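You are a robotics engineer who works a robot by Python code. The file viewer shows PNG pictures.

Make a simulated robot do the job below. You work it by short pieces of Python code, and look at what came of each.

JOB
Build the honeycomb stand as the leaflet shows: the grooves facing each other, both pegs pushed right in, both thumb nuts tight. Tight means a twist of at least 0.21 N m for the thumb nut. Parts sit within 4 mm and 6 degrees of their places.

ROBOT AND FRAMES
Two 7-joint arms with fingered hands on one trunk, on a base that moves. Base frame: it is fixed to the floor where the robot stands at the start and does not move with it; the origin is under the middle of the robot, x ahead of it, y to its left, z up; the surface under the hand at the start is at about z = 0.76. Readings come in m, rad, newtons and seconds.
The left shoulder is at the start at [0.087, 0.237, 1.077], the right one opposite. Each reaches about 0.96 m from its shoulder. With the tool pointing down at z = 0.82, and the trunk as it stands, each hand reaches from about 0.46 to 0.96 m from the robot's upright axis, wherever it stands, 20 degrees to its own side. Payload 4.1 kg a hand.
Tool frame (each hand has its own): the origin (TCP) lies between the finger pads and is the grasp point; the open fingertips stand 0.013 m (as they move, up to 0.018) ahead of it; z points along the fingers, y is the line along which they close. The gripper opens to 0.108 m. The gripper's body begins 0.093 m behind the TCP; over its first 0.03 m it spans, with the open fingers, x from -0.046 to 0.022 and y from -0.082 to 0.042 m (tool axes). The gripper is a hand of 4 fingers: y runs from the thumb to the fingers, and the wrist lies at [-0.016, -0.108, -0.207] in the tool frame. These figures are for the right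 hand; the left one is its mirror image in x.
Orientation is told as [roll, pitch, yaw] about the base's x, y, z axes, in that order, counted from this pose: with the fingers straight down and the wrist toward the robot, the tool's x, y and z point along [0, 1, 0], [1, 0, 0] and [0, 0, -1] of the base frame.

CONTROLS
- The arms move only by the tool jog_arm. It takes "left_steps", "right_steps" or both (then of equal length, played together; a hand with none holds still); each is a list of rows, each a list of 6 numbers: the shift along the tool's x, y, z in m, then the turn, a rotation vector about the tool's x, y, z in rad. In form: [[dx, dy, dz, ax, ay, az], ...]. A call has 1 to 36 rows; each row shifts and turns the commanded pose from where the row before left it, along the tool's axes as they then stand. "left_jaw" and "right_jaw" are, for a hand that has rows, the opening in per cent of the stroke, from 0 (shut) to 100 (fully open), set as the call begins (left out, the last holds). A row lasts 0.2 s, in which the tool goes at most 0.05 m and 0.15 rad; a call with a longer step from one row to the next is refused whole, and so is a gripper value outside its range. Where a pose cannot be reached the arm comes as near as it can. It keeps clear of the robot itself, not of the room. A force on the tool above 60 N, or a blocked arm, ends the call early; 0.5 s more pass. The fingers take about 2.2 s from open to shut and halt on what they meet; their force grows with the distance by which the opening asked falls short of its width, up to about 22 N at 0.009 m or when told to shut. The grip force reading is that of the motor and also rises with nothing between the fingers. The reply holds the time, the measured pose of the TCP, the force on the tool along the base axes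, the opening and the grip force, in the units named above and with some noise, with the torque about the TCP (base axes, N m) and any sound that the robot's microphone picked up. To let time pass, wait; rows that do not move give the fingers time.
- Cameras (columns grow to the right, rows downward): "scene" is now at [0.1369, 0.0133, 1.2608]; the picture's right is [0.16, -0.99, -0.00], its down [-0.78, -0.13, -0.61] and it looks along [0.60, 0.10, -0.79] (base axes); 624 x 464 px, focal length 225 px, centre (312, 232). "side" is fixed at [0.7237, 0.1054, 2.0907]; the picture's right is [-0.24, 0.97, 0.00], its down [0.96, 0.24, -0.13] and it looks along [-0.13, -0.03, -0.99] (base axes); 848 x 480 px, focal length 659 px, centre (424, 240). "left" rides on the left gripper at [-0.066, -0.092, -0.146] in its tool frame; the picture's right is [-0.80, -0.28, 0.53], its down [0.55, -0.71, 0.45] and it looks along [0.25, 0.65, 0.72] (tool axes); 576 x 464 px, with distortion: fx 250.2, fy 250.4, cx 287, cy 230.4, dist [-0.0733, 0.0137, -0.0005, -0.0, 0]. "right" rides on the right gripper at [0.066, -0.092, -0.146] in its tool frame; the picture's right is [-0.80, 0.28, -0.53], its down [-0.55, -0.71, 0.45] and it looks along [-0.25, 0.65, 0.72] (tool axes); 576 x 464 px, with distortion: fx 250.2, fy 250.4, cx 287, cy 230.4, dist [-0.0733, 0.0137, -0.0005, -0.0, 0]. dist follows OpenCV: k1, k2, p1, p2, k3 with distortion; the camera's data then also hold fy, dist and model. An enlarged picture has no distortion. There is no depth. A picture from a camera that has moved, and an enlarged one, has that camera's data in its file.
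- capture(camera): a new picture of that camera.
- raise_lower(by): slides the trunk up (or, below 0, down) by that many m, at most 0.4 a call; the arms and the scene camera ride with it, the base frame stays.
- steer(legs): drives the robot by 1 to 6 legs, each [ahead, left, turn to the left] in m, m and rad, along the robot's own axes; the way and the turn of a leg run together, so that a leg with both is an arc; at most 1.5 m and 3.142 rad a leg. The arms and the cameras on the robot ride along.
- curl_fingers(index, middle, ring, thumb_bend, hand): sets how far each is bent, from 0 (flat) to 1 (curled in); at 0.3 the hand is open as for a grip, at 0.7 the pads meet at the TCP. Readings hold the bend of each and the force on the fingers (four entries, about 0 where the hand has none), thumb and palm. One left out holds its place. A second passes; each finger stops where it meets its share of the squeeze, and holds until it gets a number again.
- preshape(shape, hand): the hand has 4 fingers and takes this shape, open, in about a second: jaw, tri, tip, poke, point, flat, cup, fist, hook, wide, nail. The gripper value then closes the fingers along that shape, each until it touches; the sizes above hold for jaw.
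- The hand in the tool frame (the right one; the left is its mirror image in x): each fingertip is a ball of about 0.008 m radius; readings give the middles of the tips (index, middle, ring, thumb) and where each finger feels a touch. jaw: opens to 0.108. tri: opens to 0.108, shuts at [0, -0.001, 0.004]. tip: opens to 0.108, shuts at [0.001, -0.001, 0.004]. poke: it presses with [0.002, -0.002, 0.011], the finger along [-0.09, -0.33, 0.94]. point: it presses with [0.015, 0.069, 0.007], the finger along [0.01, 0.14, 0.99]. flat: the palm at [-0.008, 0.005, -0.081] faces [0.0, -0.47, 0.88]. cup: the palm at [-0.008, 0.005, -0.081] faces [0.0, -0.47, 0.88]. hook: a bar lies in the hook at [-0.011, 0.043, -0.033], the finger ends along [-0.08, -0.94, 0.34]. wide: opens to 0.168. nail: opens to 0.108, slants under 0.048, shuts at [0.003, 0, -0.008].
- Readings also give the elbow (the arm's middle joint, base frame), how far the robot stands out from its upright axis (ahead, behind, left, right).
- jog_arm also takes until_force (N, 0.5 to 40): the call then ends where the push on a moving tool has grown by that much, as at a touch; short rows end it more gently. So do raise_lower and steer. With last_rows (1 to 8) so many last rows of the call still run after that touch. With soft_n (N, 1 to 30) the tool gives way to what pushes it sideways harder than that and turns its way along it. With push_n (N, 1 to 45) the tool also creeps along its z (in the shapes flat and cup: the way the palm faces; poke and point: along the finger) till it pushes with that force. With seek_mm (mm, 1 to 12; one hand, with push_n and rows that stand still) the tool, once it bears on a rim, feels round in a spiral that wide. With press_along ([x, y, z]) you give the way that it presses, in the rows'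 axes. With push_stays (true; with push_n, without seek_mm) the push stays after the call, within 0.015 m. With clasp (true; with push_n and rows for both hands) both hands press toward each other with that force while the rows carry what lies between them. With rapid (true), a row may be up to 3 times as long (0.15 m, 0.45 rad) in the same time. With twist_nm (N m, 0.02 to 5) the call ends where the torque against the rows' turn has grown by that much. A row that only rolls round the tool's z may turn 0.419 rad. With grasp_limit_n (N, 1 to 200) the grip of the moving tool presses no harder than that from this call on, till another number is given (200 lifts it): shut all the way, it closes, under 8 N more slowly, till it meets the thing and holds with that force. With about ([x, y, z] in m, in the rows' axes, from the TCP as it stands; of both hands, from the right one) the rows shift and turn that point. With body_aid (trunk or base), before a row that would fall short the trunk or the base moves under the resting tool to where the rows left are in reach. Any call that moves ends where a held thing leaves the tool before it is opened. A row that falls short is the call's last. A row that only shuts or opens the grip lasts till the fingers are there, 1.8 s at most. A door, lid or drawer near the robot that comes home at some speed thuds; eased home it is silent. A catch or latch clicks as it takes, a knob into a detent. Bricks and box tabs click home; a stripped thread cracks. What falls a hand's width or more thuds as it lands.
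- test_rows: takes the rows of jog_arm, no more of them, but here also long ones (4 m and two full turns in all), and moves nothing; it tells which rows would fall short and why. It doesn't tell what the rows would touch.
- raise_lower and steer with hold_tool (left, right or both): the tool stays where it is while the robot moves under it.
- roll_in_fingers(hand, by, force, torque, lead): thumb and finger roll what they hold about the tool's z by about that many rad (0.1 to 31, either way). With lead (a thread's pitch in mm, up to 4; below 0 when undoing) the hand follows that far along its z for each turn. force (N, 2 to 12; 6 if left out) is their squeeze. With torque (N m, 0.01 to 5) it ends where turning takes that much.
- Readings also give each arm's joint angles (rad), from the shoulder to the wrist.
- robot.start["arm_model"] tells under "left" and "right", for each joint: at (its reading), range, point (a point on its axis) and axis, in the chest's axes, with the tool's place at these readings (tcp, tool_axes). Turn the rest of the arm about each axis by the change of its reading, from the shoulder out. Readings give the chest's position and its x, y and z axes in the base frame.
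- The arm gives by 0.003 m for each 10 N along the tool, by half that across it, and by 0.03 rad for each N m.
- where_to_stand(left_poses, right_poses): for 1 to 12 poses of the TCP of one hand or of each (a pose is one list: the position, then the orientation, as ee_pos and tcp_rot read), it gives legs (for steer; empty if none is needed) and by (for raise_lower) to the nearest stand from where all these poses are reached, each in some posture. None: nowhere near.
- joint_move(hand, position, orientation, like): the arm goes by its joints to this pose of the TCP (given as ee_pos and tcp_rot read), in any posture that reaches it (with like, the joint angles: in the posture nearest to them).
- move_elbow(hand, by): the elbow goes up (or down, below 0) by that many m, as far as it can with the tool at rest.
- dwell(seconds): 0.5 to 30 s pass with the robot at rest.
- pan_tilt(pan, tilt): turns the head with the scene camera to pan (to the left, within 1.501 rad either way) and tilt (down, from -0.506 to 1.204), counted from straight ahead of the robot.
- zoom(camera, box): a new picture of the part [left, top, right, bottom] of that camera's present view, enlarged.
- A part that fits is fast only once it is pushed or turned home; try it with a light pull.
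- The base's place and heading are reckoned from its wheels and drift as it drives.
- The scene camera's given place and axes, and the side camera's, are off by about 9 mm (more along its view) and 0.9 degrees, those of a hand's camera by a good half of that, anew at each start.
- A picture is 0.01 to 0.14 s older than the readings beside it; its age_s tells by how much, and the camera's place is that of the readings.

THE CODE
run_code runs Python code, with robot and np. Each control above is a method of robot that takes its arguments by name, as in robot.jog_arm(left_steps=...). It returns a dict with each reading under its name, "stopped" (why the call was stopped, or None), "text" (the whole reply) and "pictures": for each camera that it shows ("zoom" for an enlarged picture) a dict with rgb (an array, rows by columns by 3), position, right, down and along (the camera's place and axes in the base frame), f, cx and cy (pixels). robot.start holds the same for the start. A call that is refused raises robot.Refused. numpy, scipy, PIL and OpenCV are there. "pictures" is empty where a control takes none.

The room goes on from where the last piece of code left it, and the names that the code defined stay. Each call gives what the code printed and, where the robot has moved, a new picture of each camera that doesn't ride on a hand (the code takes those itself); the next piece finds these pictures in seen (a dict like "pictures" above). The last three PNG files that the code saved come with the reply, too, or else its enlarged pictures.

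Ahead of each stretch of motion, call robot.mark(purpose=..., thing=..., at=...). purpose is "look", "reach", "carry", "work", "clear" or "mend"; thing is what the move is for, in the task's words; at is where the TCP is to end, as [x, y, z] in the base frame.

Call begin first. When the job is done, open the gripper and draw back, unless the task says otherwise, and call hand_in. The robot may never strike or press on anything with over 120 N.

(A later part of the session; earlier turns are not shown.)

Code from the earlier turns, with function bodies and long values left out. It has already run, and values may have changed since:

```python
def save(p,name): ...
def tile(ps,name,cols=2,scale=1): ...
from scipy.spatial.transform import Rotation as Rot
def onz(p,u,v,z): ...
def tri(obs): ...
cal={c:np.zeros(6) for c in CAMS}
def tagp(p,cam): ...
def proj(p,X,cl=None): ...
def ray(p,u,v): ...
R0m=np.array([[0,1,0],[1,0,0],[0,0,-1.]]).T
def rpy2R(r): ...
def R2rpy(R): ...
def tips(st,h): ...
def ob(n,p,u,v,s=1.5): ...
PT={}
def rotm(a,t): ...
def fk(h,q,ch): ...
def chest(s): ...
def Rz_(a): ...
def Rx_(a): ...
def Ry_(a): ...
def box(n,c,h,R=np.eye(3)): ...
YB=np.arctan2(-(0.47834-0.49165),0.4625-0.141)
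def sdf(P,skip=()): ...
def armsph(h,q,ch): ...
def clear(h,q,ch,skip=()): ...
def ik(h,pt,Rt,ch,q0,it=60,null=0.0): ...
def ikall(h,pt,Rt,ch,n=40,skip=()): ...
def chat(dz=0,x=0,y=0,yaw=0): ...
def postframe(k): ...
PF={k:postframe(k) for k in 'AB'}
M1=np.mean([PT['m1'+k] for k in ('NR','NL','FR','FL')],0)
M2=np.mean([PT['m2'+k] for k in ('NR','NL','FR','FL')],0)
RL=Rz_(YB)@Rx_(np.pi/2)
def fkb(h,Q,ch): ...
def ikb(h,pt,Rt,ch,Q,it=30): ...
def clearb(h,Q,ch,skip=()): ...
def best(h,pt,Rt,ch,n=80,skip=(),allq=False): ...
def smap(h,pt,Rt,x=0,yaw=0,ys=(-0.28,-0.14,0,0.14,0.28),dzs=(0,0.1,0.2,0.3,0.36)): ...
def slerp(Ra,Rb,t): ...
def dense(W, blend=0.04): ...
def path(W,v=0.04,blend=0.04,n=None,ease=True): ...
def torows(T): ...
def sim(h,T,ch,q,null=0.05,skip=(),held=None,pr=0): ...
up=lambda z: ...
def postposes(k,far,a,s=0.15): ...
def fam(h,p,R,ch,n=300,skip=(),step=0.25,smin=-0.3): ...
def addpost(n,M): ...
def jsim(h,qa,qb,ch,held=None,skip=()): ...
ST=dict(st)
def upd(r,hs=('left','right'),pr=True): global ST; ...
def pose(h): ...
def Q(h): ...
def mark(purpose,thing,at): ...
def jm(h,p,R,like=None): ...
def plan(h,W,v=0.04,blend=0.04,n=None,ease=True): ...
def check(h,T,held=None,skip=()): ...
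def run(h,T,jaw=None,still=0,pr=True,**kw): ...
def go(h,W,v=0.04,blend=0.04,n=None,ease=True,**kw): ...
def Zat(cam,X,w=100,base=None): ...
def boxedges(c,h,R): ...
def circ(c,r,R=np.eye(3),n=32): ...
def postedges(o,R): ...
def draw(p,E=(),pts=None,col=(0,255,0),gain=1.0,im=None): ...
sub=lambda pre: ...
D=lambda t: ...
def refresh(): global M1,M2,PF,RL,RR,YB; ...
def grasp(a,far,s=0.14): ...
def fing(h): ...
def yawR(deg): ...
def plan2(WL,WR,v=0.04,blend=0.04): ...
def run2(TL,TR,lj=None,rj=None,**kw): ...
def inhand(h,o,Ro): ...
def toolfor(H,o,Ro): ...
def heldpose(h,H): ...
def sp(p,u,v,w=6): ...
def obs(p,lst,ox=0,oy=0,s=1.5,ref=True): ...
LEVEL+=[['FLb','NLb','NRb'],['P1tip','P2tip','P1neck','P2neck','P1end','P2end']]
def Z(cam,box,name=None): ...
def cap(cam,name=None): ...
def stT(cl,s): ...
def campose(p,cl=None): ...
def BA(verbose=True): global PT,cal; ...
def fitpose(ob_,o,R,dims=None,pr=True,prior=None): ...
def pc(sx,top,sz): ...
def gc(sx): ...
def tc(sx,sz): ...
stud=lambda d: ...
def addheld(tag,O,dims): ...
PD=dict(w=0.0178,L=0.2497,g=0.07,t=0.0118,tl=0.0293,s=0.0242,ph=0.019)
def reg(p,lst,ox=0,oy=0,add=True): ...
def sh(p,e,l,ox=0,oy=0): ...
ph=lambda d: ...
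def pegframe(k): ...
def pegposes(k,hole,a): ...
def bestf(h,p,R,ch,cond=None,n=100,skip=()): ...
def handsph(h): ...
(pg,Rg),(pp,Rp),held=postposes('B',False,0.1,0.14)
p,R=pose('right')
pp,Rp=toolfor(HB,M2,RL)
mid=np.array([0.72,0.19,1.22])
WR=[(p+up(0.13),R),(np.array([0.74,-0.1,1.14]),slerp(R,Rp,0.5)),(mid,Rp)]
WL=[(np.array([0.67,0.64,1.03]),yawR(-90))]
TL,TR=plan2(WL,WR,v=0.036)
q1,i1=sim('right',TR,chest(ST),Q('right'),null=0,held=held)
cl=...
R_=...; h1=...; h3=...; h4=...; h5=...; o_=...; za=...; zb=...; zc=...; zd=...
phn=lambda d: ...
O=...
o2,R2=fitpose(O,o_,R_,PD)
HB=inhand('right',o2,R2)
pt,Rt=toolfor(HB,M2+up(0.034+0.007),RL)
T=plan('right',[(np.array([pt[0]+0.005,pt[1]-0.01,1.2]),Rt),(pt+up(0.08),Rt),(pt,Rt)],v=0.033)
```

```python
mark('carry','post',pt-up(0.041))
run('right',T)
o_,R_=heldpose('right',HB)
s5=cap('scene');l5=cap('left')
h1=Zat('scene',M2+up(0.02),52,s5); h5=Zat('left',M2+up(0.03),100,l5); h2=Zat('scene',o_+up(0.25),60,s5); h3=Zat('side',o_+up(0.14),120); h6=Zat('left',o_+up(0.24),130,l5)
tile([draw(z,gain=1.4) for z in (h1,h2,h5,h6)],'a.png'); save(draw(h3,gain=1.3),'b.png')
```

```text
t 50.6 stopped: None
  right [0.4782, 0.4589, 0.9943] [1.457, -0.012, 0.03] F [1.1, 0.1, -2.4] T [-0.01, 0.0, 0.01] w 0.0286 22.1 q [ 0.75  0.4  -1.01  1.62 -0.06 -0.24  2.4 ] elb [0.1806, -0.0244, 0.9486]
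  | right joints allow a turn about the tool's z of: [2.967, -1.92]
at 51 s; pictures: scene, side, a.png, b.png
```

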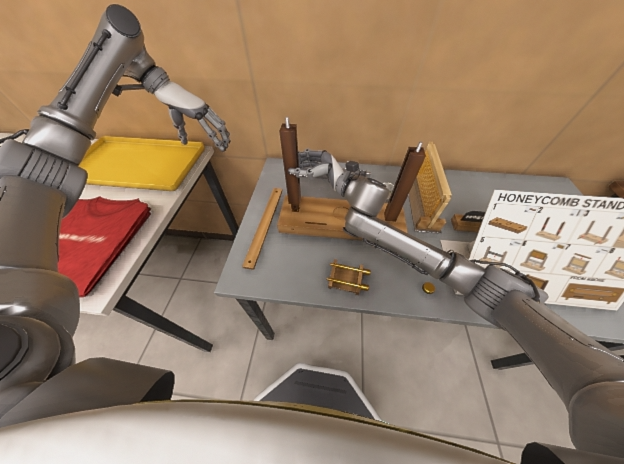

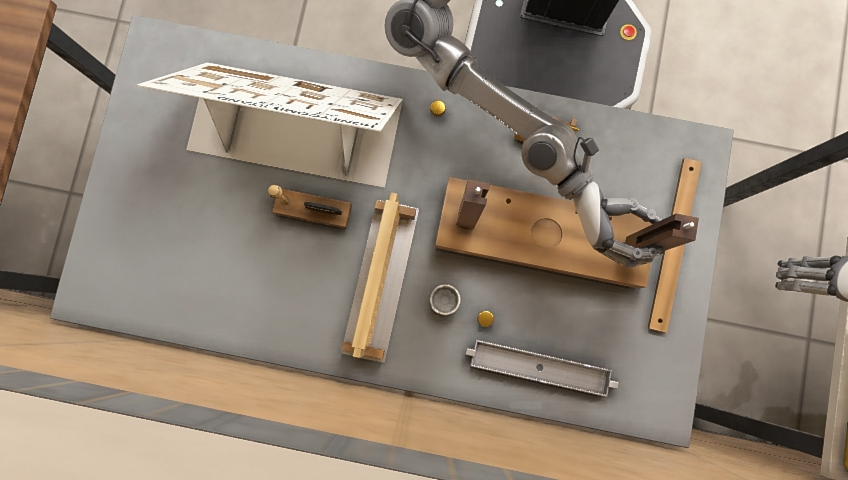

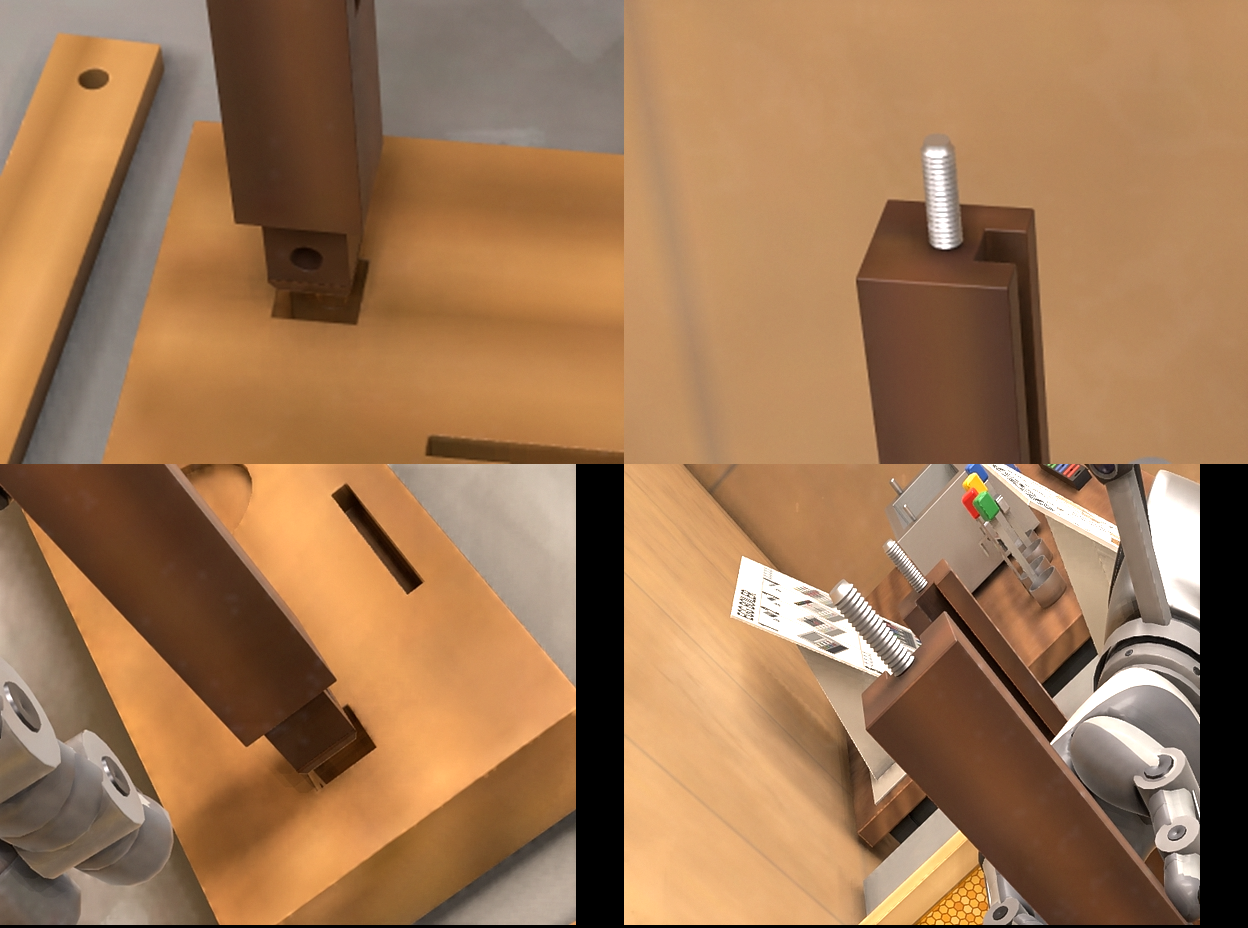

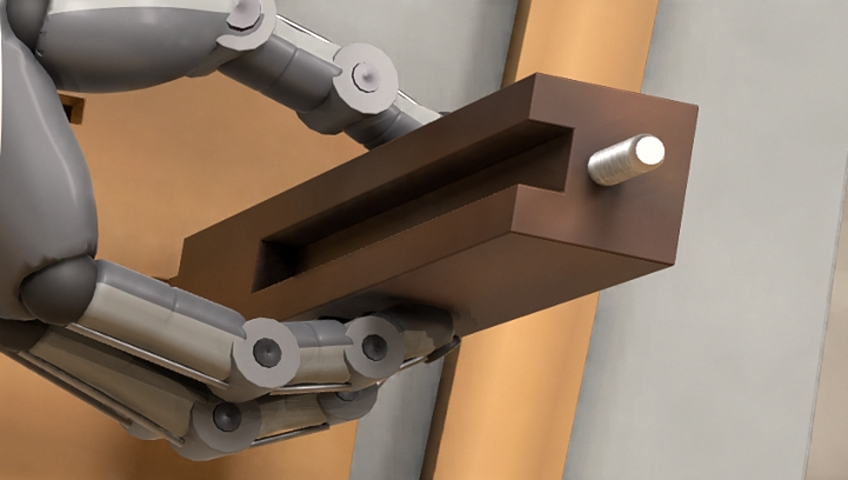

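```python
e1=reg(h1,[('m2NL',271,318),('m2NR',357,324),('m2FR',369,261),('FL',195,121)])
e5=reg(h5,[('m2NL',376,746),('m2NR',351,705),('m2FL',319,791),('sFL',408,594),('sFR',332,494)],0,464)
O=sh(h1,e1,[(pc(-1,0,-1),234,222),(pc(-1,0,1),361,234),(phn,306,258),(tc(-1,-1),268,281),(tc(-1,1),349,288)])+\
 sh(h2,e1*0.87,[(pc(-1,1,-1),858,278),(pc(-1,1,1),1010,287),(pc(1,1,1),1033,209),(pc(1,1,-1),888,200),(stud,937,139)],624)+\
 sh(h5,e5,[(pc(-1,0,-1),336,681),(pc(1,0,-1),246,746),(tc(-1,-1),355,728),(tc(1,-1),300,770)],0,464)+\
 sh(h6,e5*0.77,[(pc(-1,1,-1),956,639),(pc(1,1,-1),867,730),(pc(-1,1,1),946,611),(stud,840,589)],624,464)+\
 sh(h3,[0,0],[(pc(-1,1,1),536,72),(pc(-1,1,-1),698,105),(pc(1,1,-1),674,264),(pc(1,1,1),511,232),(stud,650,150),(pc(-1,0,1),184,239),(gc(-1),261,239),(gc(1),252,292)])
o2,R2=fitpose(O,o_,R_,PD)
off=o2+R2@[0,-0.034,0]-M2; print('offset',off,np.degrees(Rot.from_matrix(R2@RL.T).as_rotvec()))
HB=inhand('right',o2,R2)
if np.abs(off[:2]).max()<0.004:
    pa,Ra=toolfor(HB,M2+up(0.034+0.002),RL); pb,Rb=toolfor(HB,M2-up(0.003),RL)
    go('right',[(pa,Ra),(pb,Rb)],v=0.005,blend=0.002,ease=False,until_force=6); fing('right')
    o_,R_=heldpose('right',HB); print(o_-M2)
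    tile([draw(z,gain=1.4) for z in (Zat('scene',M2+up(0.02),52),Zat('left',M2+up(0.03),100))],'a.png')
```

```text
scene reg mm [[-0.4, 0.0], [-0.4, -0.1], [-0.4, -0.0], [-0.2, 0.1]]
left reg mm [[-0.5, -0.6], [-1.8, -0.8], [-1.1, -0.4], [-0.9, -0.3], [-0.9, -0.6]]
shift [-0.0001  0.0004  0.0013] rot deg [ 0.13 -0.3  -0.19] {'w': np.float64(0.0177), 'L': np.float64(0.2489), 'g': np.float64(0.0681), 't': np.float64(0.0116), 'tl': np.float64(0.0292), 's': np.float64(0.0241), 'ph': np.float64(0.0184)} res mm [0.3 0.3 0.1 0.2 0.1 0.3 0.5 0.2 0.1 0.5 0.6 0.4 0.5 0.4 1.2 1.3 2.1 2.5 1.  1.3 1.3 1.2 1.3 0.7 0.2 0.2]
offset [0.001  0.0009 0.0089] [ 0.3797 -0.4155 -0.025 ]
t 53.3 stopped: stopped in row 10 (right hand): the force on the tool changed by as much as was asked; the commanded pose now lies on the row's line, as far along as the tool got
  right [0.4786, 0.4595, 0.9525] [1.446, -0.003, 0.028] F [1.3, -0.3, -1.1] T [0.01, 0.01, 0.01] w 0.029 21.9 q [ 0.7   0.36 -1.    1.54 -0.08 -0.18  2.34] elb [0.1619, -0.0139, 0.9306]
  | right joints allow a turn about the tool's z of: [2.793, -1.745] | stopped in row 10 (right hand): the force on the tool changed by as much as was asked; the commanded pose now lies on the row's line, as far along as the tool got
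[[0.0089, 0.0211, 0.0044], [-0.0108, 0.0233, 0.0028], [-0.0271, 0.0218, 0.0007], [-0.0022, -0.0254, 0.0032]] [11.6, 5.8, 3.1, 0.1, 20.1, 0.1] [0.05, -0.03, 0.14]
[-0.     -0.0003  0.001 ]
at 53 s; pictures: scene, side, a.png
```

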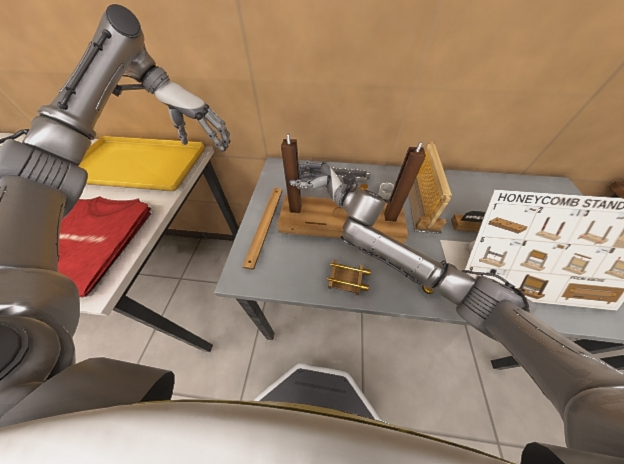

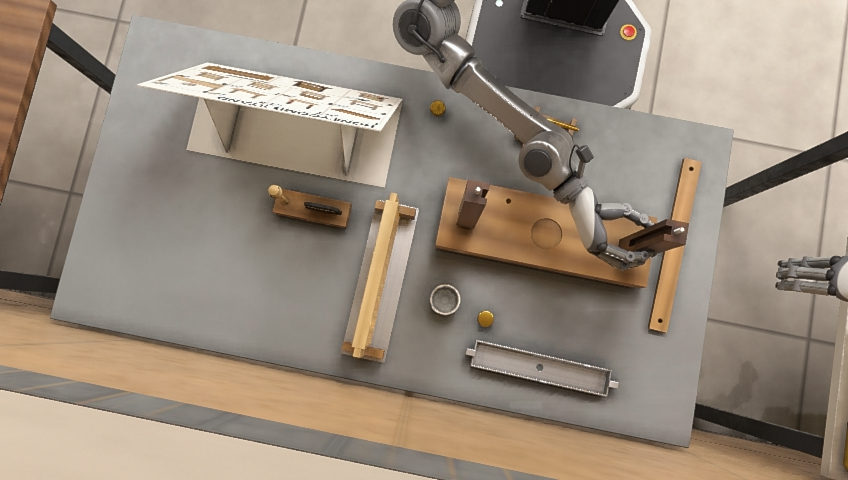

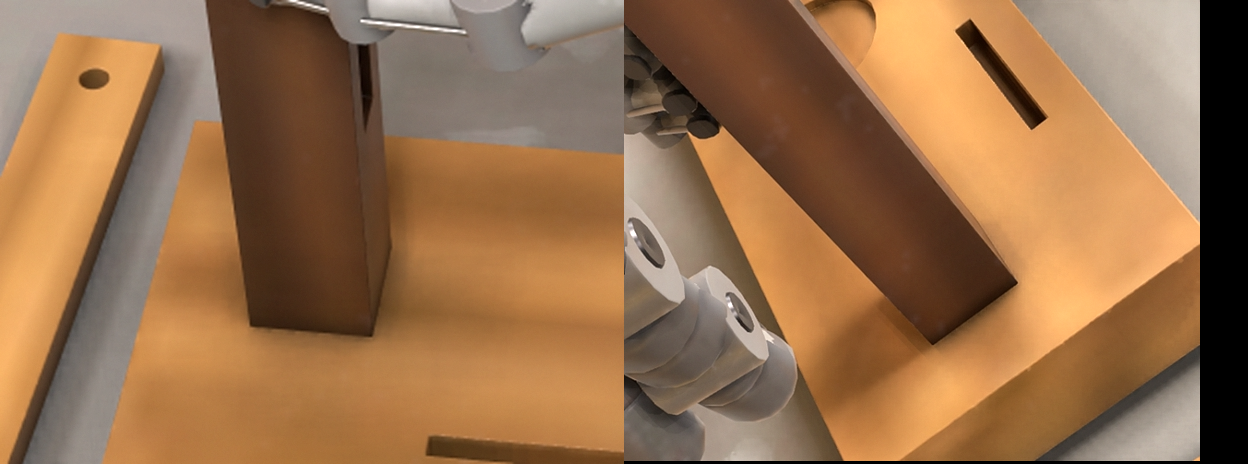

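```python
addpost('postR',M1); addpost('postL',M2)
def armdist(ql,qr,ch):
    Pl,rl=armsph('left',ql,ch); Pr,rr=armsph('right',qr,ch); return (np.linalg.norm(Pl[:,None]-Pr[None],axis=2)-rl[:,None]-rr[None]).min()
def sim2(TL,TR,skip=()):
    ch=chest(ST); ql,qr=Q('left'),Q('right'); m=9
    for (pl,Rl),(pr_,Rr) in zip(TL,TR):
        ql,_=ik('left',pl,Rl,ch,ql,30); qr,_=ik('right',pr_,Rr,ch,qr,30); m=min(m,armdist(ql,qr,ch))
    print('arm-arm',round(m,3))
    for h,T in (('left',TL),('right',TR)):
        q,i=sim(h,T,ch,Q(h),null=0,skip=skip); print(h,i,q.round(2),fk(h,q,ch)[2][3].round(2))
    if len(TL)<=37: print(robot.test_rows(left_steps=torows(TL),right_steps=torows(TR))['text'].split('\nleft fingertips')[0])
    return ql,qr
def pegposes(k,hole,a):
    o,Ro=pegframe(k); G=Rx_(a)@R0m; g=np.array([0,-0.013,0])-G[:,2]*0.004; Rh=Rz_(YB-np.pi/2)
    return (o+Ro@g,Ro@G),(PT[hole]+Rh@(g-[0,0.108,0]),Rh@G),(PT[hole]+Rh@g,Rh@G)
A1=pegposes('P2','ph1',0.3);A2=pegposes('P1','ph2',0.3)
p,R=pose('right')
park=(np.array([0.27,-0.09,1.06]),yawR(65))
WR=[(p+[0,-0.055,0.01],R),(np.array([0.36,0.33,1.03]),slerp(R,park[1],0.15)),park]
WL=[(np.array([0.33,0.62,1.02]),yawR(-60)),(np.array([0.29,0.42,0.97]),slerp(yawR(-30),A1[0][1],0.5)),(A1[0][0]+up(0.09),A1[0][1])]
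TL,TR=plan2(WL,WR,v=0.035); FING=True
ql,qr=sim2(TL,TR); FING=False
ch=chest(ST)
for A in (A1,A2):
    ql,i=sim('left',path([(A[0][0]+up(0.09),A[0][1]),A[0],(A[0][0]+up(0.06),A[0][1]),(A[1][0]+up(0.05),A[1][1]),A[1],A[2]],blend=0),ch,ql,null=0,skip=('table','cradle')); print(i,ql.round(2),armdist(ql,qr,ch))
```

```text
arm-arm 0.155
left {'n': 23, 'bad': [10, 11, 12, 13, 14, 15], 'clear': (0.052, 'postL', 24, 12), 'margin': 0.02, 'held': (9,)} [ 1.3   0.2  -1.57  2.04  0.7  -1.98  1.86] [0.28 0.5  1.1 ]
right {'n': 23, 'bad': [], 'clear': (0.013, 'postL', 27, 0), 'margin': 0.34, 'held': (9,)} [ 1.56  1.91 -1.81  1.93 -0.73  0.92  1.95] [-0.07 -0.3   1.33]
left hand would fall short: row 12, 13, 14, 15, 16, 17, 18, 19, 20, 21 (row 12: joint 3, 4 at its end (1 is at the shoulder); short by 0.018 m and 0.07 rad; the last pose is in reach with the trunk moved by -0.15 m; with body_aid the robot looks for a place from which the rows are in reach)
{'n': 23, 'bad': [], 'clear': (0.038, 'base', 21, 22), 'margin': 0.03, 'held': (9,)} [ 1.49  0.35 -1.95  1.63  0.55 -0.39  0.74] 0.2610088973543986
{'n': 23, 'bad': [], 'clear': (0.018, 'body', 4, 0), 'margin': 0.02, 'held': (9,)} [ 1.34  1.06 -2.01  1.75 -0.74  0.12  1.6 ] 0.5245746938424547
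at 53 s; pictures: scene, side
```

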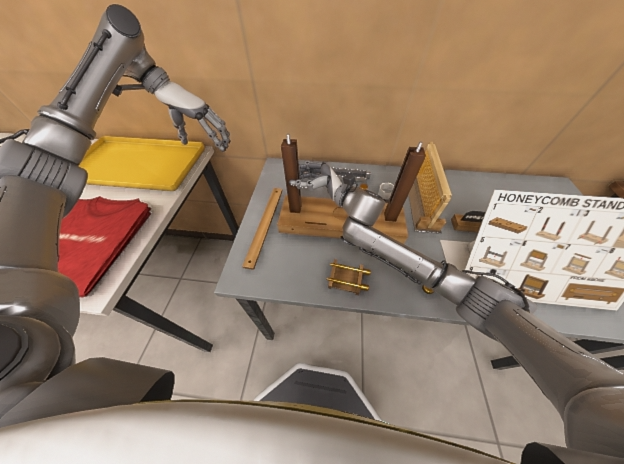

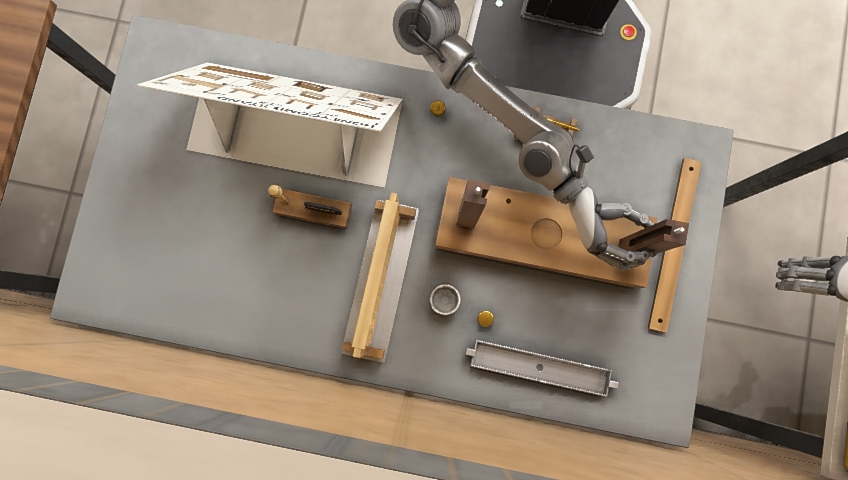

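```python
def chain(A,lift=0.06): return [(A[0][0]+up(0.09),A[0][1]),A[0],(A[0][0]+up(lift),A[0][1]),(A[1][0]+up(0.045),A[1][1]),A[1],A[2]]
for a in (0.15,0.3):
  A1=pegposes('P2','ph1',a);A2=pegposes('P1','ph2',a)
  for ddz in (0,0.1):
    ch=(chest(ST)[0]+up(ddz),chest(ST)[1])
    s_,Qs=best('left',*A1[0],ch,400,('table','cradle'),allq=True); keep=[]
    for sc_,q in zip(s_,Qs):
        if sc_>0.15 and all(np.abs(q-k).max()>0.5 for k in keep): keep.append(q)
    for q in keep[:6]:
        qp,i0=sim('left',path([A1[0],chain(A1)[0]]),ch,q,null=0,skip=('table','cradle'))
        q1,i=sim('left',path(chain(A1)[1:],blend=0),ch,q,null=0,skip=('table','cradle'))
        q2,i2=sim('left',path([A1[2],(A1[2][0]+[-0.05,0,0.08],A1[2][1])]+chain(A2),blend=0),ch,q1,null=0,skip=('table','cradle'))
        j=jsim('left',Q('left'),qp,ch)
        print(a,ddz,q.round(1),'jm',j['clear'][:2],j['dev'],j['lo'][2],'|',i['bad'],i['clear'],i['margin'],'|',i2['bad'],i2['clear'],i2['margin'],q2.round(1))
```

```text
0.15 0 [ 1.6  0.2 -1.8  1.7 -2.3  1.4 -1.2] jm (0.093, 'postLs') 0.521 0.88 | [] (0.013, 'postR', 14, 20) 0.07 | [] (0.011, 'postL', 14, 37) 0.03 [ 1.8  0.8 -2.3  1.7 -2.8 -0.2 -2.1]
0.15 0 [ 1.5  0.2 -2.   2.   0.7 -1.5  2.3] jm (-0.021, 'postL') 0.088 0.88 | [] (0.029, 'postR', 20, 20) 0.37 | [] (0.029, 'postR', 20, 0) 0.13 [ 1.4  1.  -2.1  1.7 -0.5  0.3  1.5]
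0.15 0 [ 2.  -0.1 -2.2  1.7 -2.   0.9 -0.8] jm (0.132, 'postLs') 0.561 0.87 | [] (0.029, 'postR', 20, 20) 0.02 | [] (0.012, 'postL', 14, 37) 0.02 [ 1.8  0.8 -2.3  1.7 -2.8 -0.2 -2.1]
0.15 0 [ 0.4 -0.  -1.1  1.8 -0.3 -1.8  1. ] jm (-0.061, 'postL') 0.182 0.77 | [] (0.029, 'postR', 20, 20) 0.05 | [] (-0.08, 'body', 5, 18) 0.04 [ 0.4  0.5 -0.4  2.   1.1 -1.5 -0.8]
0.15 0 [ 1.   0.2 -1.5  1.9  0.3 -1.8  1.7] jm (-0.049, 'postL') 0.065 0.87 | [] (0.029, 'postR', 20, 20) 0.09 | [] (0.029, 'postR', 20, 0) 0.07 [ 1.5  1.  -2.3  1.8  0.2  0.1  0.8]
0.15 0 [ 2.1 -0.1 -2.4  2.   0.8 -0.9  2.8] jm (0.005, 'postR') 0.186 0.88 | [] (0.029, 'postR', 20, 20) 0.14 | [] (0.029, 'postR', 20, 0) 0.03 [ 1.3  1.  -2.   1.7 -0.6  0.3  1.6]
0.15 0.1 [ 1.3  0.1 -2.   1.8  0.5 -1.5  2.2] jm (-0.017, 'postL') 0.07 0.88 | [] (0.029, 'postR', 20, 20) 0.37 | [] (0.029, 'postR', 20, 0) 0.1 [ 1.   0.9 -1.7  1.4 -0.8  0.4  1.6]
0.15 0.1 [ 1.5  0.  -2.   1.5 -2.4  1.3 -1.1] jm (0.114, 'wall') 0.514 0.88 | [] (0.029, 'postR', 20, 20) 0.07 | [] (0.007, 'postL', 14, 37) 0.03 [ 1.5  0.7 -2.3  1.5 -2.8 -0.2 -2.2]
0.15 0.1 [ 0.4  0.  -1.2  1.6 -0.3 -1.6  1.2] jm (-0.05, 'postL') 0.163 0.82 | [] (0.029, 'postR', 20, 20) 0.28 | [] (0.029, 'postR', 20, 0) 0.09 [ 1.3  0.9 -2.1  1.8  1.2 -0.1 -0.2]
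0.3 0 [ 1.6  0.1 -2.   1.9  0.9 -1.5  2.2] jm (-0.018, 'postLs') 0.092 0.88 | [] (0.038, 'base', 21, 20) 0.4 | [] (0.038, 'base', 21, 0) 0.05 [ 1.3  1.1 -2.   1.8 -0.7  0.1  1.6]
0.3 0 [ 1.6  0.1 -1.8  1.6 -2.2  1.5 -1.3] jm (0.09, 'postLs') 0.527 0.88 | [] (0.038, 'base', 21, 20) 0.34 | [] (0.036, 'postL', 14, 37) 0.04 [ 1.7  0.9 -2.2  1.8 -2.8 -0.  -2.3]
0.3 0 [ 2.1 -0.2 -2.2  1.6 -1.8  1.  -1. ] jm (0.128, 'postLs') 0.563 0.87 | [] (0.038, 'base', 21, 20) 0.02 | [] (0.037, 'postL', 14, 37) 0.02 [ 1.7  0.9 -2.2  1.8 -2.8 -0.  -2.3]
0.3 0 [ 2.1 -0.2 -2.4  1.9  1.1 -0.9  2.6] jm (0.014, 'postRs') 0.19 0.88 | [] (0.038, 'base', 21, 20) 0.12 | [] (0.038, 'base', 21, 0) 0.03 [ 1.3  1.1 -2.   1.7 -0.7  0.1  1.6]
0.3 0.1 [ 1.3  0.1 -2.   1.7  0.6 -1.6  2.1] jm (-0.021, 'postL') 0.06 0.88 | [] (0.038, 'base', 21, 20) 0.38 | [] (0.038, 'base', 21, 0) 0.04 [ 0.9  0.9 -1.6  1.5 -1.2  0.3  1.8]
0.3 0.1 [ 1.3  0.  -1.8  1.4 -2.5  1.5 -1.4] jm (0.108, 'wall') 0.497 0.88 | [] (0.038, 'base', 21, 20) 0.18 | [] (0.031, 'postL', 14, 37) 0.02 [ 1.4  0.8 -2.1  1.6 -2.8 -0.  -2.5]
0.3 0.1 [ 0.5 -0.  -1.3  1.5 -0.2 -1.7  1.2] jm (-0.057, 'postLs') 0.159 0.83 | [] (0.038, 'base', 21, 20) 0.18 | [] (0.007, 'body', 5, 18) 0.03 [ 0.9  1.  -1.6  1.9  0.9 -0.3 -0.2]
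0.3 0.1 [ 0.4 -0.1 -0.9  1.7  2.7  1.7 -2.5] jm (-0.059, 'postL') 0.291 0.88 | [7, 8, 9, 10, 11, 12, 13, 14, 15, 16, 17, 18, 19, 20] (-0.002, 'body', 5, 6) 0.04 | [0, 1, 2, 3, 4, 5, 6, 7, 8, 9, 10, 11, 12, 23, 24, 25, 26, 27, 28, 29, 30, 31] (-0.051, 'body', 5, 18) 0.04 [ 1.5  0.8 -2.2  1.8  2.6  0.2 -1.5]
at 53 s; pictures: none, as the robot has not moved
```

```python
A1=pegposes('P2','ph1',0.3);A2=pegposes('P1','ph2',0.3); ch=chest(ST)
qg,ok=ik('left',*A1[0],ch,[1.6,0.1,-2.0,1.9,0.9,-1.5,2.2]); pre=(A1[0][0]+up(0.09),A1[0][1])
qpre,i=sim('left',path([A1[0],pre]),ch,qg,null=0,skip=('table','cradle')); print(qpre.round(2))
FING=True
for name,WL in dict(
  a=[(np.array([0.33,0.62,0.93]),Rx_(0.15)@yawR(-70)),(np.array([0.30,0.42,0.88]),Rx_(0.3)@yawR(-40)),pre],
  b=[(np.array([0.33,0.60,0.90]),yawR(-90)),(np.array([0.30,0.33,0.87]),yawR(-70)),pre],
  c=[(np.array([0.32,0.64,0.95]),yawR(-75))]).items():
    print(name); TL,TR=plan2(WL,WR,v=0.035); ql,qr=sim2(TL,TR)
    if name=='c': print(jsim('left',ql,qpre,ch))
FING=False
```

```text
[ 1.74  0.19 -1.87  2.08  0.99 -1.58  2.19]
a
arm-arm 0.155
left {'n': 23, 'bad': [], 'clear': (0.071, 'postL', 24, 11), 'margin': 0.03, 'held': (9,)} [ 1.3   0.2  -1.57  2.04  0.7  -1.98  1.86] [0.28 0.5  1.1 ]
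right {'n': 23, 'bad': [], 'clear': (0.013, 'postL', 27, 0), 'margin': 0.34, 'held': (9,)} [ 1.56  1.91 -1.81  1.93 -0.73  0.92  1.95] [-0.07 -0.3   1.33]
every row is in reach
b
arm-arm 0.127
left {'n': 29, 'bad': [], 'clear': (0.073, 'cradle', 25, 18), 'margin': 0.04, 'held': (9,)} [ 1.32  0.2  -1.58  2.04  0.71 -1.96  1.87] [0.28 0.5  1.1 ]
right {'n': 29, 'bad': [], 'clear': (0.013, 'postL', 27, 1), 'margin': 0.34, 'held': (9,)} [ 1.55  1.91 -1.79  1.93 -0.73  0.92  1.95] [-0.07 -0.3   1.33]
every row is in reach
c
arm-arm 0.199
left {'n': 23, 'bad': [], 'clear': (0.129, 'postL', 24, 17), 'margin': 0.21, 'held': (9,)} [ 0.35  1.25 -0.2   2.15  1.75 -1.29 -0.57] [0.  0.9 1.1]
right {'n': 23, 'bad': [], 'clear': (0.013, 'postL', 27, 0), 'margin': 0.34, 'held': (9,)} [ 1.56  1.91 -1.81  1.93 -0.73  0.92  1.95] [-0.07 -0.3   1.33]
every row is in reach
{'clear': (0.044, 'postL', 15, np.float64(0.33)), 'dev': np.float64(0.025), 'lo': array([0.27, 0.21, 0.88]), 'hi': array([0.33, 0.64, 0.95]), 'held': 9}
at 53 s; pictures: scene, side
```

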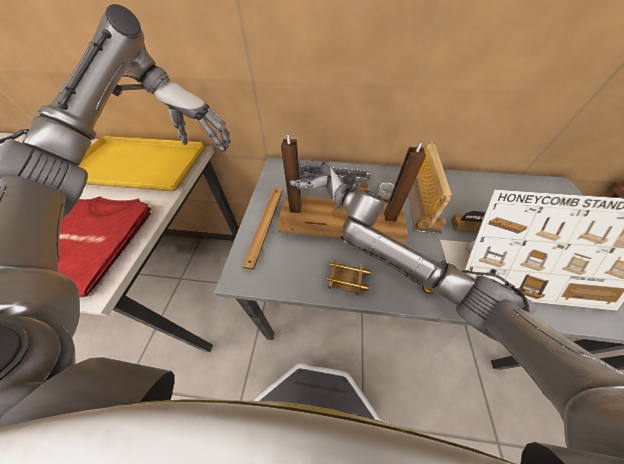

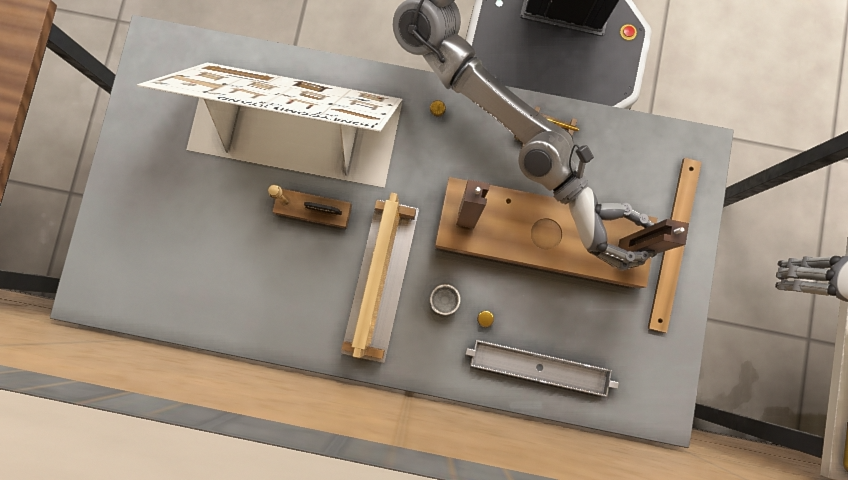

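```python
WL=[(np.array([0.33,0.62,0.93]),Rx_(0.15)@yawR(-70)),(np.array([0.30,0.42,0.88]),Rx_(0.3)@yawR(-40)),(A1[0][0]+up(0.07),A1[0][1])]
mark('clear','post',park[0])
run('right',None,jaw=62,still=1)
mark('reach','peg',A1[0][0])
upd(robot.preshape(shape='tip',hand='left'),('left',)); fing('left')
TL,TR=plan2(WL,WR,v=0.035); sim2(TL,TR)
run2(TL,TR,lj=30); fing('left')
l8=cap('left'); r8=cap('right')
def pegedges(o,R):
    Rc=R@Rx_(-np.pi/2)
    return circ(o,0.0105,Rc,16)+circ(o+R@[0,-0.022,0],0.0105,Rc,16)+circ(o+R@[0,0.1,0],0.003,Rc,8)+[(o+R@[s*0.0045,0,0],o+R@[s*0.0045,0.093,0]) for s in(-1,1)]
E=pegedges(*pegframe('P1'))+pegedges(*pegframe('P2')); tl=tips(ST,'left')
tile([draw(l8,E,D(tl)),draw(Zat('left',PT['P2neck'],200,l8),E,D(tl)),draw(r8,E,D(tl)),draw(Zat('right',PT['P2neck']+up(0.04),130,r8),E,D(tl))],'a.png')
```

```text
t 54.9 stopped: None
  right [0.4783, 0.4595, 0.9522] [1.446, -0.003, 0.028] F [-0.5, -0.3, 0.9] T [0.0, -0.02, 0.02] w 0.0654 0.1 q [ 0.7   0.36 -1.    1.54 -0.08 -0.18  2.34] elb [0.1605, -0.0127, 0.9285]
  | right joints allow a turn about the tool's z of: [2.793, -1.745]
t 55.8 stopped: None
  left [0.4889, 0.7205, 1.0282] [0.0, 0.001, -1.572] F [0.0, -0.2, -0.6] T [0.01, 0.01, 0.0] w 0.1009 0.1 q [ 0.98  1.02 -0.39  1.24  1.81 -1.8  -1.15] elb [0.1695, 0.8169, 1.1463]
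[[-0.0015, 0.0616, 0.0029], [0.0097, -0.0039, -0.0461], [0.0273, -0.0069, -0.0572], [0.0066, -0.0608, 0.0026]] [0.1, 0.0, 0.0, 0.0, 0.1, 0.1] [-0.2, -0.1, -0.03]
arm-arm 0.189
left {'n': 23, 'bad': [], 'clear': (0.09, 'postL', 21, 11), 'margin': 0.03, 'held': (9,)} [ 1.23  0.19 -1.57  2.01  0.62 -1.98  1.82] [0.27 0.51 1.07]
right {'n': 23, 'bad': [], 'clear': (0.035, 'postL', 21, 0), 'margin': 0.34, 'held': (9,)} [ 1.56  1.91 -1.81  1.93 -0.73  0.92  1.95] [-0.07 -0.3   1.33]
every row is in reach
t 62.7 stopped: None
  left [0.2877, 0.2136, 0.8552] [0.301, 0.003, -0.091] F [0.5, -0.3, -0.3] T [0.02, 0.01, -0.01] w 0.0309 0.1 q [ 1.18  0.19 -1.54  2.02  0.57 -2.01  1.77] elb [0.2592, 0.5087, 1.0535]
  right [0.2699, -0.0907, 1.0588] [0.002, -0.001, 1.138] F [0.3, -0.1, -0.4] T [0.0, -0.02, 0.01] w 0.0657 0.1 q [ 1.54  1.92 -1.78  1.94 -0.74  0.92  1.96] elb [-0.0744, -0.2977, 1.3273]
  | left joints allow a turn about the tool's z of: [4.712, -1.047] | right joints allow a turn about the tool's z of: [0.698, -5.411]
[[-0.0013, 0.0235, 0.0047], [0.0087, -0.0045, -0.0516], [0.0262, -0.0087, -0.0592], [0.0026, -0.024, 0.0028]] [0.1, 0.0, 0.1, 0.0, 0.0, 0.0] [-0.2, -0.1, -0.03]
at 63 s; pictures: scene, side, a.png
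```

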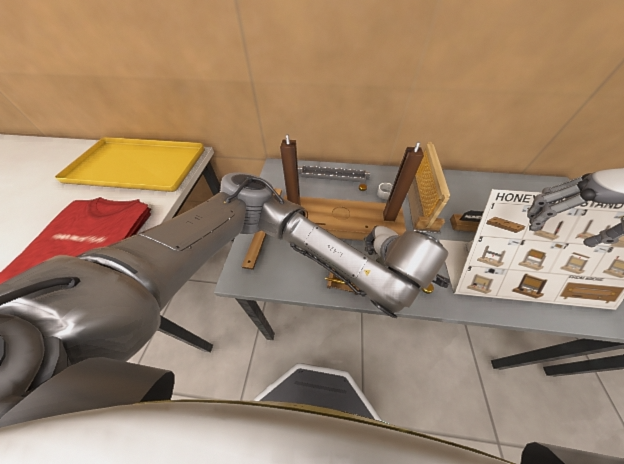

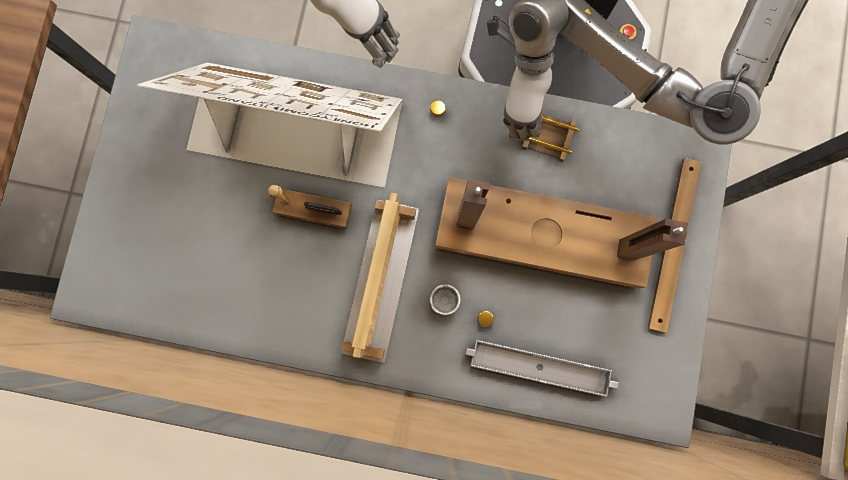

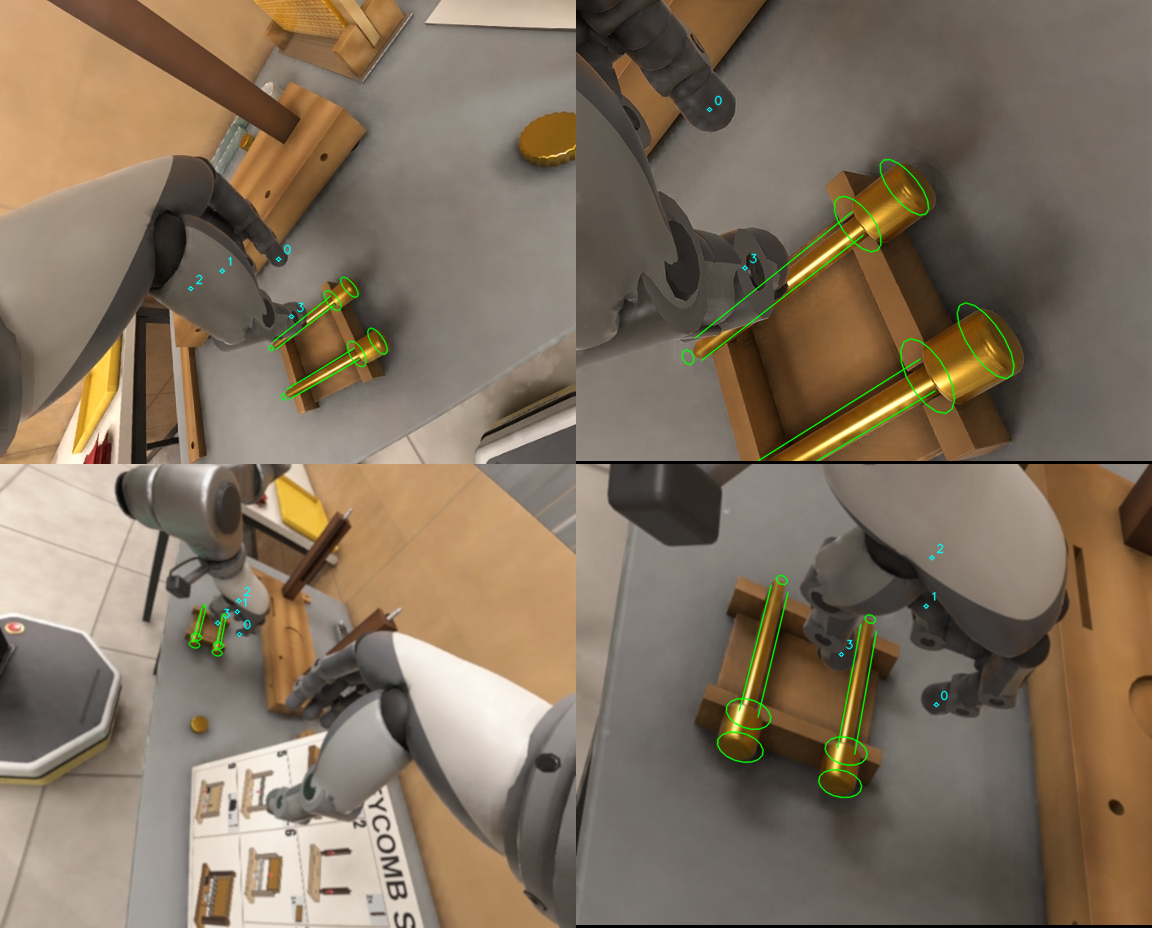

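```python
print(PT['P2neck'],PT['P1neck'],PT['ph1'],PT['ph2'],M1)
pg,Rg=A1[0]; pg=pg+[0,-0.0005,-0.001]
T=plan('left',[(pg,Rg)],v=0.022); check('left',T,skip=('table','cradle'))
mark('reach','peg',pg)
run('left',T)
run('left',None,jaw=0,still=1); fing('left'); print(tips(ST,'left'))
l8=cap('left'); r8=cap('right'); tl=tips(ST,'left')
tile([draw(Zat('left',PT['P2neck']+[0,0.02,0],220,l8),E,D(tl)),draw(Zat('right',PT['P2neck']+up(0.01),90,r8),E,D(tl))],'a.png')
```

```text
[0.2899 0.2269 0.7827] [0.2407 0.2315 0.7828] [0.4132 0.1436 0.7954] [0.4006 0.4625 0.7972] [0.4879 0.1462 0.813 ]
sim {'n': 7, 'bad': [], 'clear': (0.091, 'base', 21, 6), 'margin': 0.02, 'held': (9,)} [ 1.13  0.17 -1.68  1.89  0.49 -1.87  1.81]
test: every row is in reach
t 64.3 stopped: None
  left [0.2894, 0.2107, 0.786] [0.301, -0.007, -0.082] F [0.4, 0.4, 0.0] T [-0.03, 0.0, 0.01] w 0.0309 0.0 q [ 1.26  0.17 -1.78  1.91  0.6  -1.8   1.95] elb [0.2667, 0.4955, 1.0749]
  | left joints allow a turn about the tool's z of: [1.571, -1.047]
t 66.0 stopped: None
  left [0.2893, 0.2108, 0.7863] [0.299, -0.007, -0.082] F [-0.2, 0.5, 0.8] T [-0.03, 0.03, 0.03] w 0.0122 22.1 q [ 1.26  0.17 -1.77  1.91  0.6  -1.81  1.95] elb [0.2667, 0.4955, 1.0749]
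  | left joints allow a turn about the tool's z of: [1.571, -1.047]
[[-0.0025, 0.0104, 0.0044], [0.0087, -0.0034, -0.0572], [0.0267, -0.0069, -0.0645], [-0.0002, -0.0148, 0.0028]] [19.1, 0.0, 0.0, 0.1, 19.5, 0.0] [0.07, 0.21, 0.2]
[[0.2996 0.2089 0.7814]
 [0.2848 0.2026 0.8435]
 [0.2825 0.2179 0.8558]
 [0.2746 0.2126 0.7835]]
at 66 s; pictures: scene, side, a.png
```

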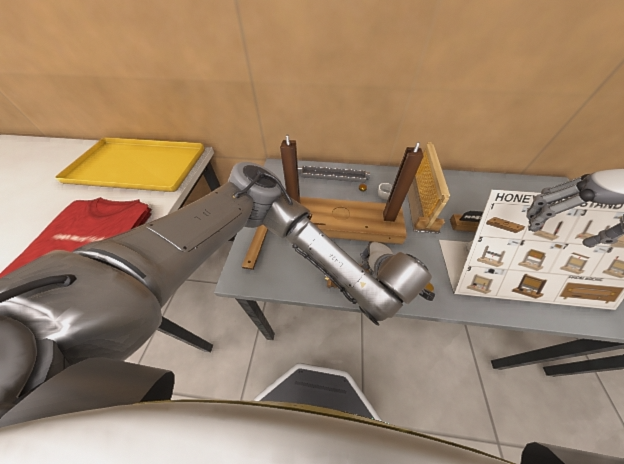

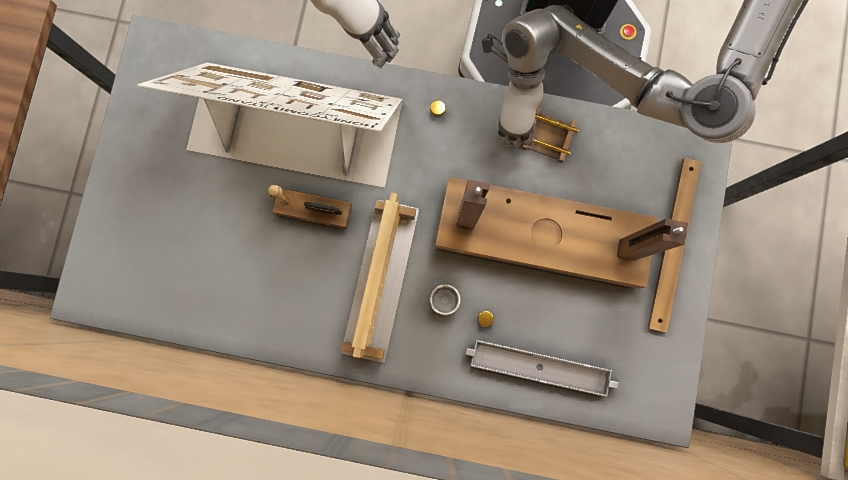

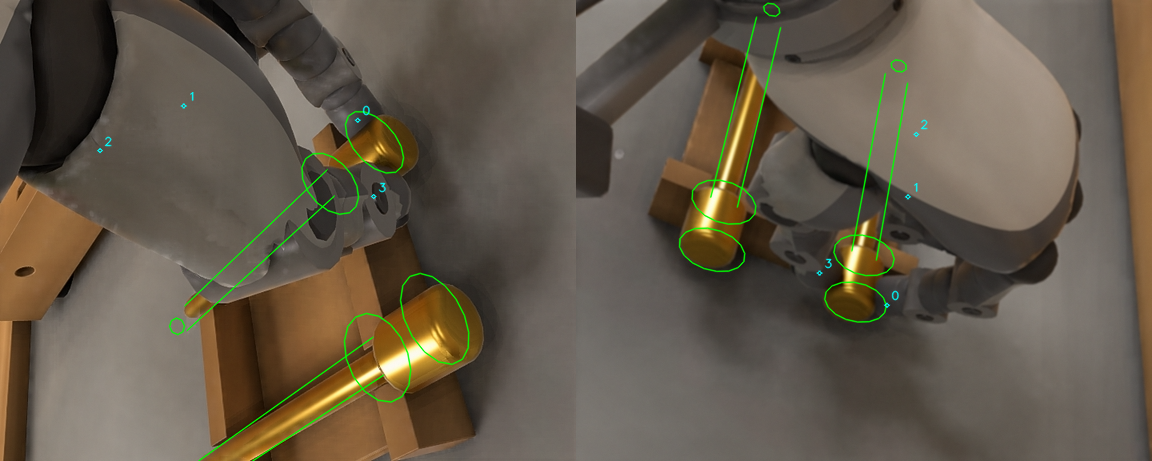

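```python
def holepos(M):
    n=Rz_(YB)[:,0]; f=(PT['NR']+PT['NL'])/2; return M+n*((f-M)@n)-up(0.018)
PH1,PH2=holepos(M1),holepos(M2); print(PH1,PH2)
o,Ro=pegframe('P2'); o=o+[-0.002,-0.001,0]
HP=inhand('left',o,Ro); Rh=Rz_(YB-np.pi/2)
pt,Rt=toolfor(HP,PH1+Rh@[0,-0.112,0],Rh)
p,R=pose('left')
T=plan('left',[(p+up(0.045),R),(np.array([0.285,0.165,0.84]),slerp(R,Rt,0.7)),(pt+up(0.025),Rt),(pt,Rt)],v=0.03,blend=0.025); check('left',T,skip=('table','cradle'))
mark('carry','peg',pt)
run('left',T,still=0); fing('left')
l8=cap('left'); r8=cap('right')
o_,R_=heldpose('left',HP); E=pegedges(o_,R_)+circ(PH1,0.005,Rh@Rx_(-np.pi/2),16)
k1=Zat('left',PH1,96,l8); k2=Zat('right',PH1+Rh@[0,-0.055,0],96,r8); k3=Zat('side',PH1+Rh@[0,-0.05,0],141); k4=Zat('scene',PH1+Rh@[0,-0.03,0],70)
tile([draw(k1,E),draw(k2,E),draw(k3,E),draw(k4,E)],'a.png')
```

```text
[0.4136 0.1435 0.795 ] [0.4016 0.4631 0.7951]
sim {'n': 21, 'bad': [], 'clear': (0.091, 'base', 21, 0), 'margin': 0.17, 'held': (9,)} [ 1.45  0.35 -1.97  1.9   0.27 -0.64  1.02]
test: every row is in reach
t 70.4 stopped: None
  left [0.2878, 0.1364, 0.798] [0.297, -0.002, -1.532] F [0.7, -0.3, -1.5] T [-0.01, 0.1, 0.02] w 0.0113 22.1 q [ 1.46  0.34 -1.97  1.91  0.26 -0.65  1.04] elb [0.2923, 0.5391, 1.1607]
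  | left joints allow a turn about the tool's z of: [1.222, -1.745]
[[-0.0025, 0.0104, 0.0044], [0.0091, -0.0014, -0.063], [0.027, -0.0043, -0.071], [-0.0002, -0.0148, 0.0028]] [17.6, 0.0, 0.0, 0.1, 17.3, 0.0] [0.07, 0.21, 0.2]
at 70 s; pictures: scene, side, a.png
```

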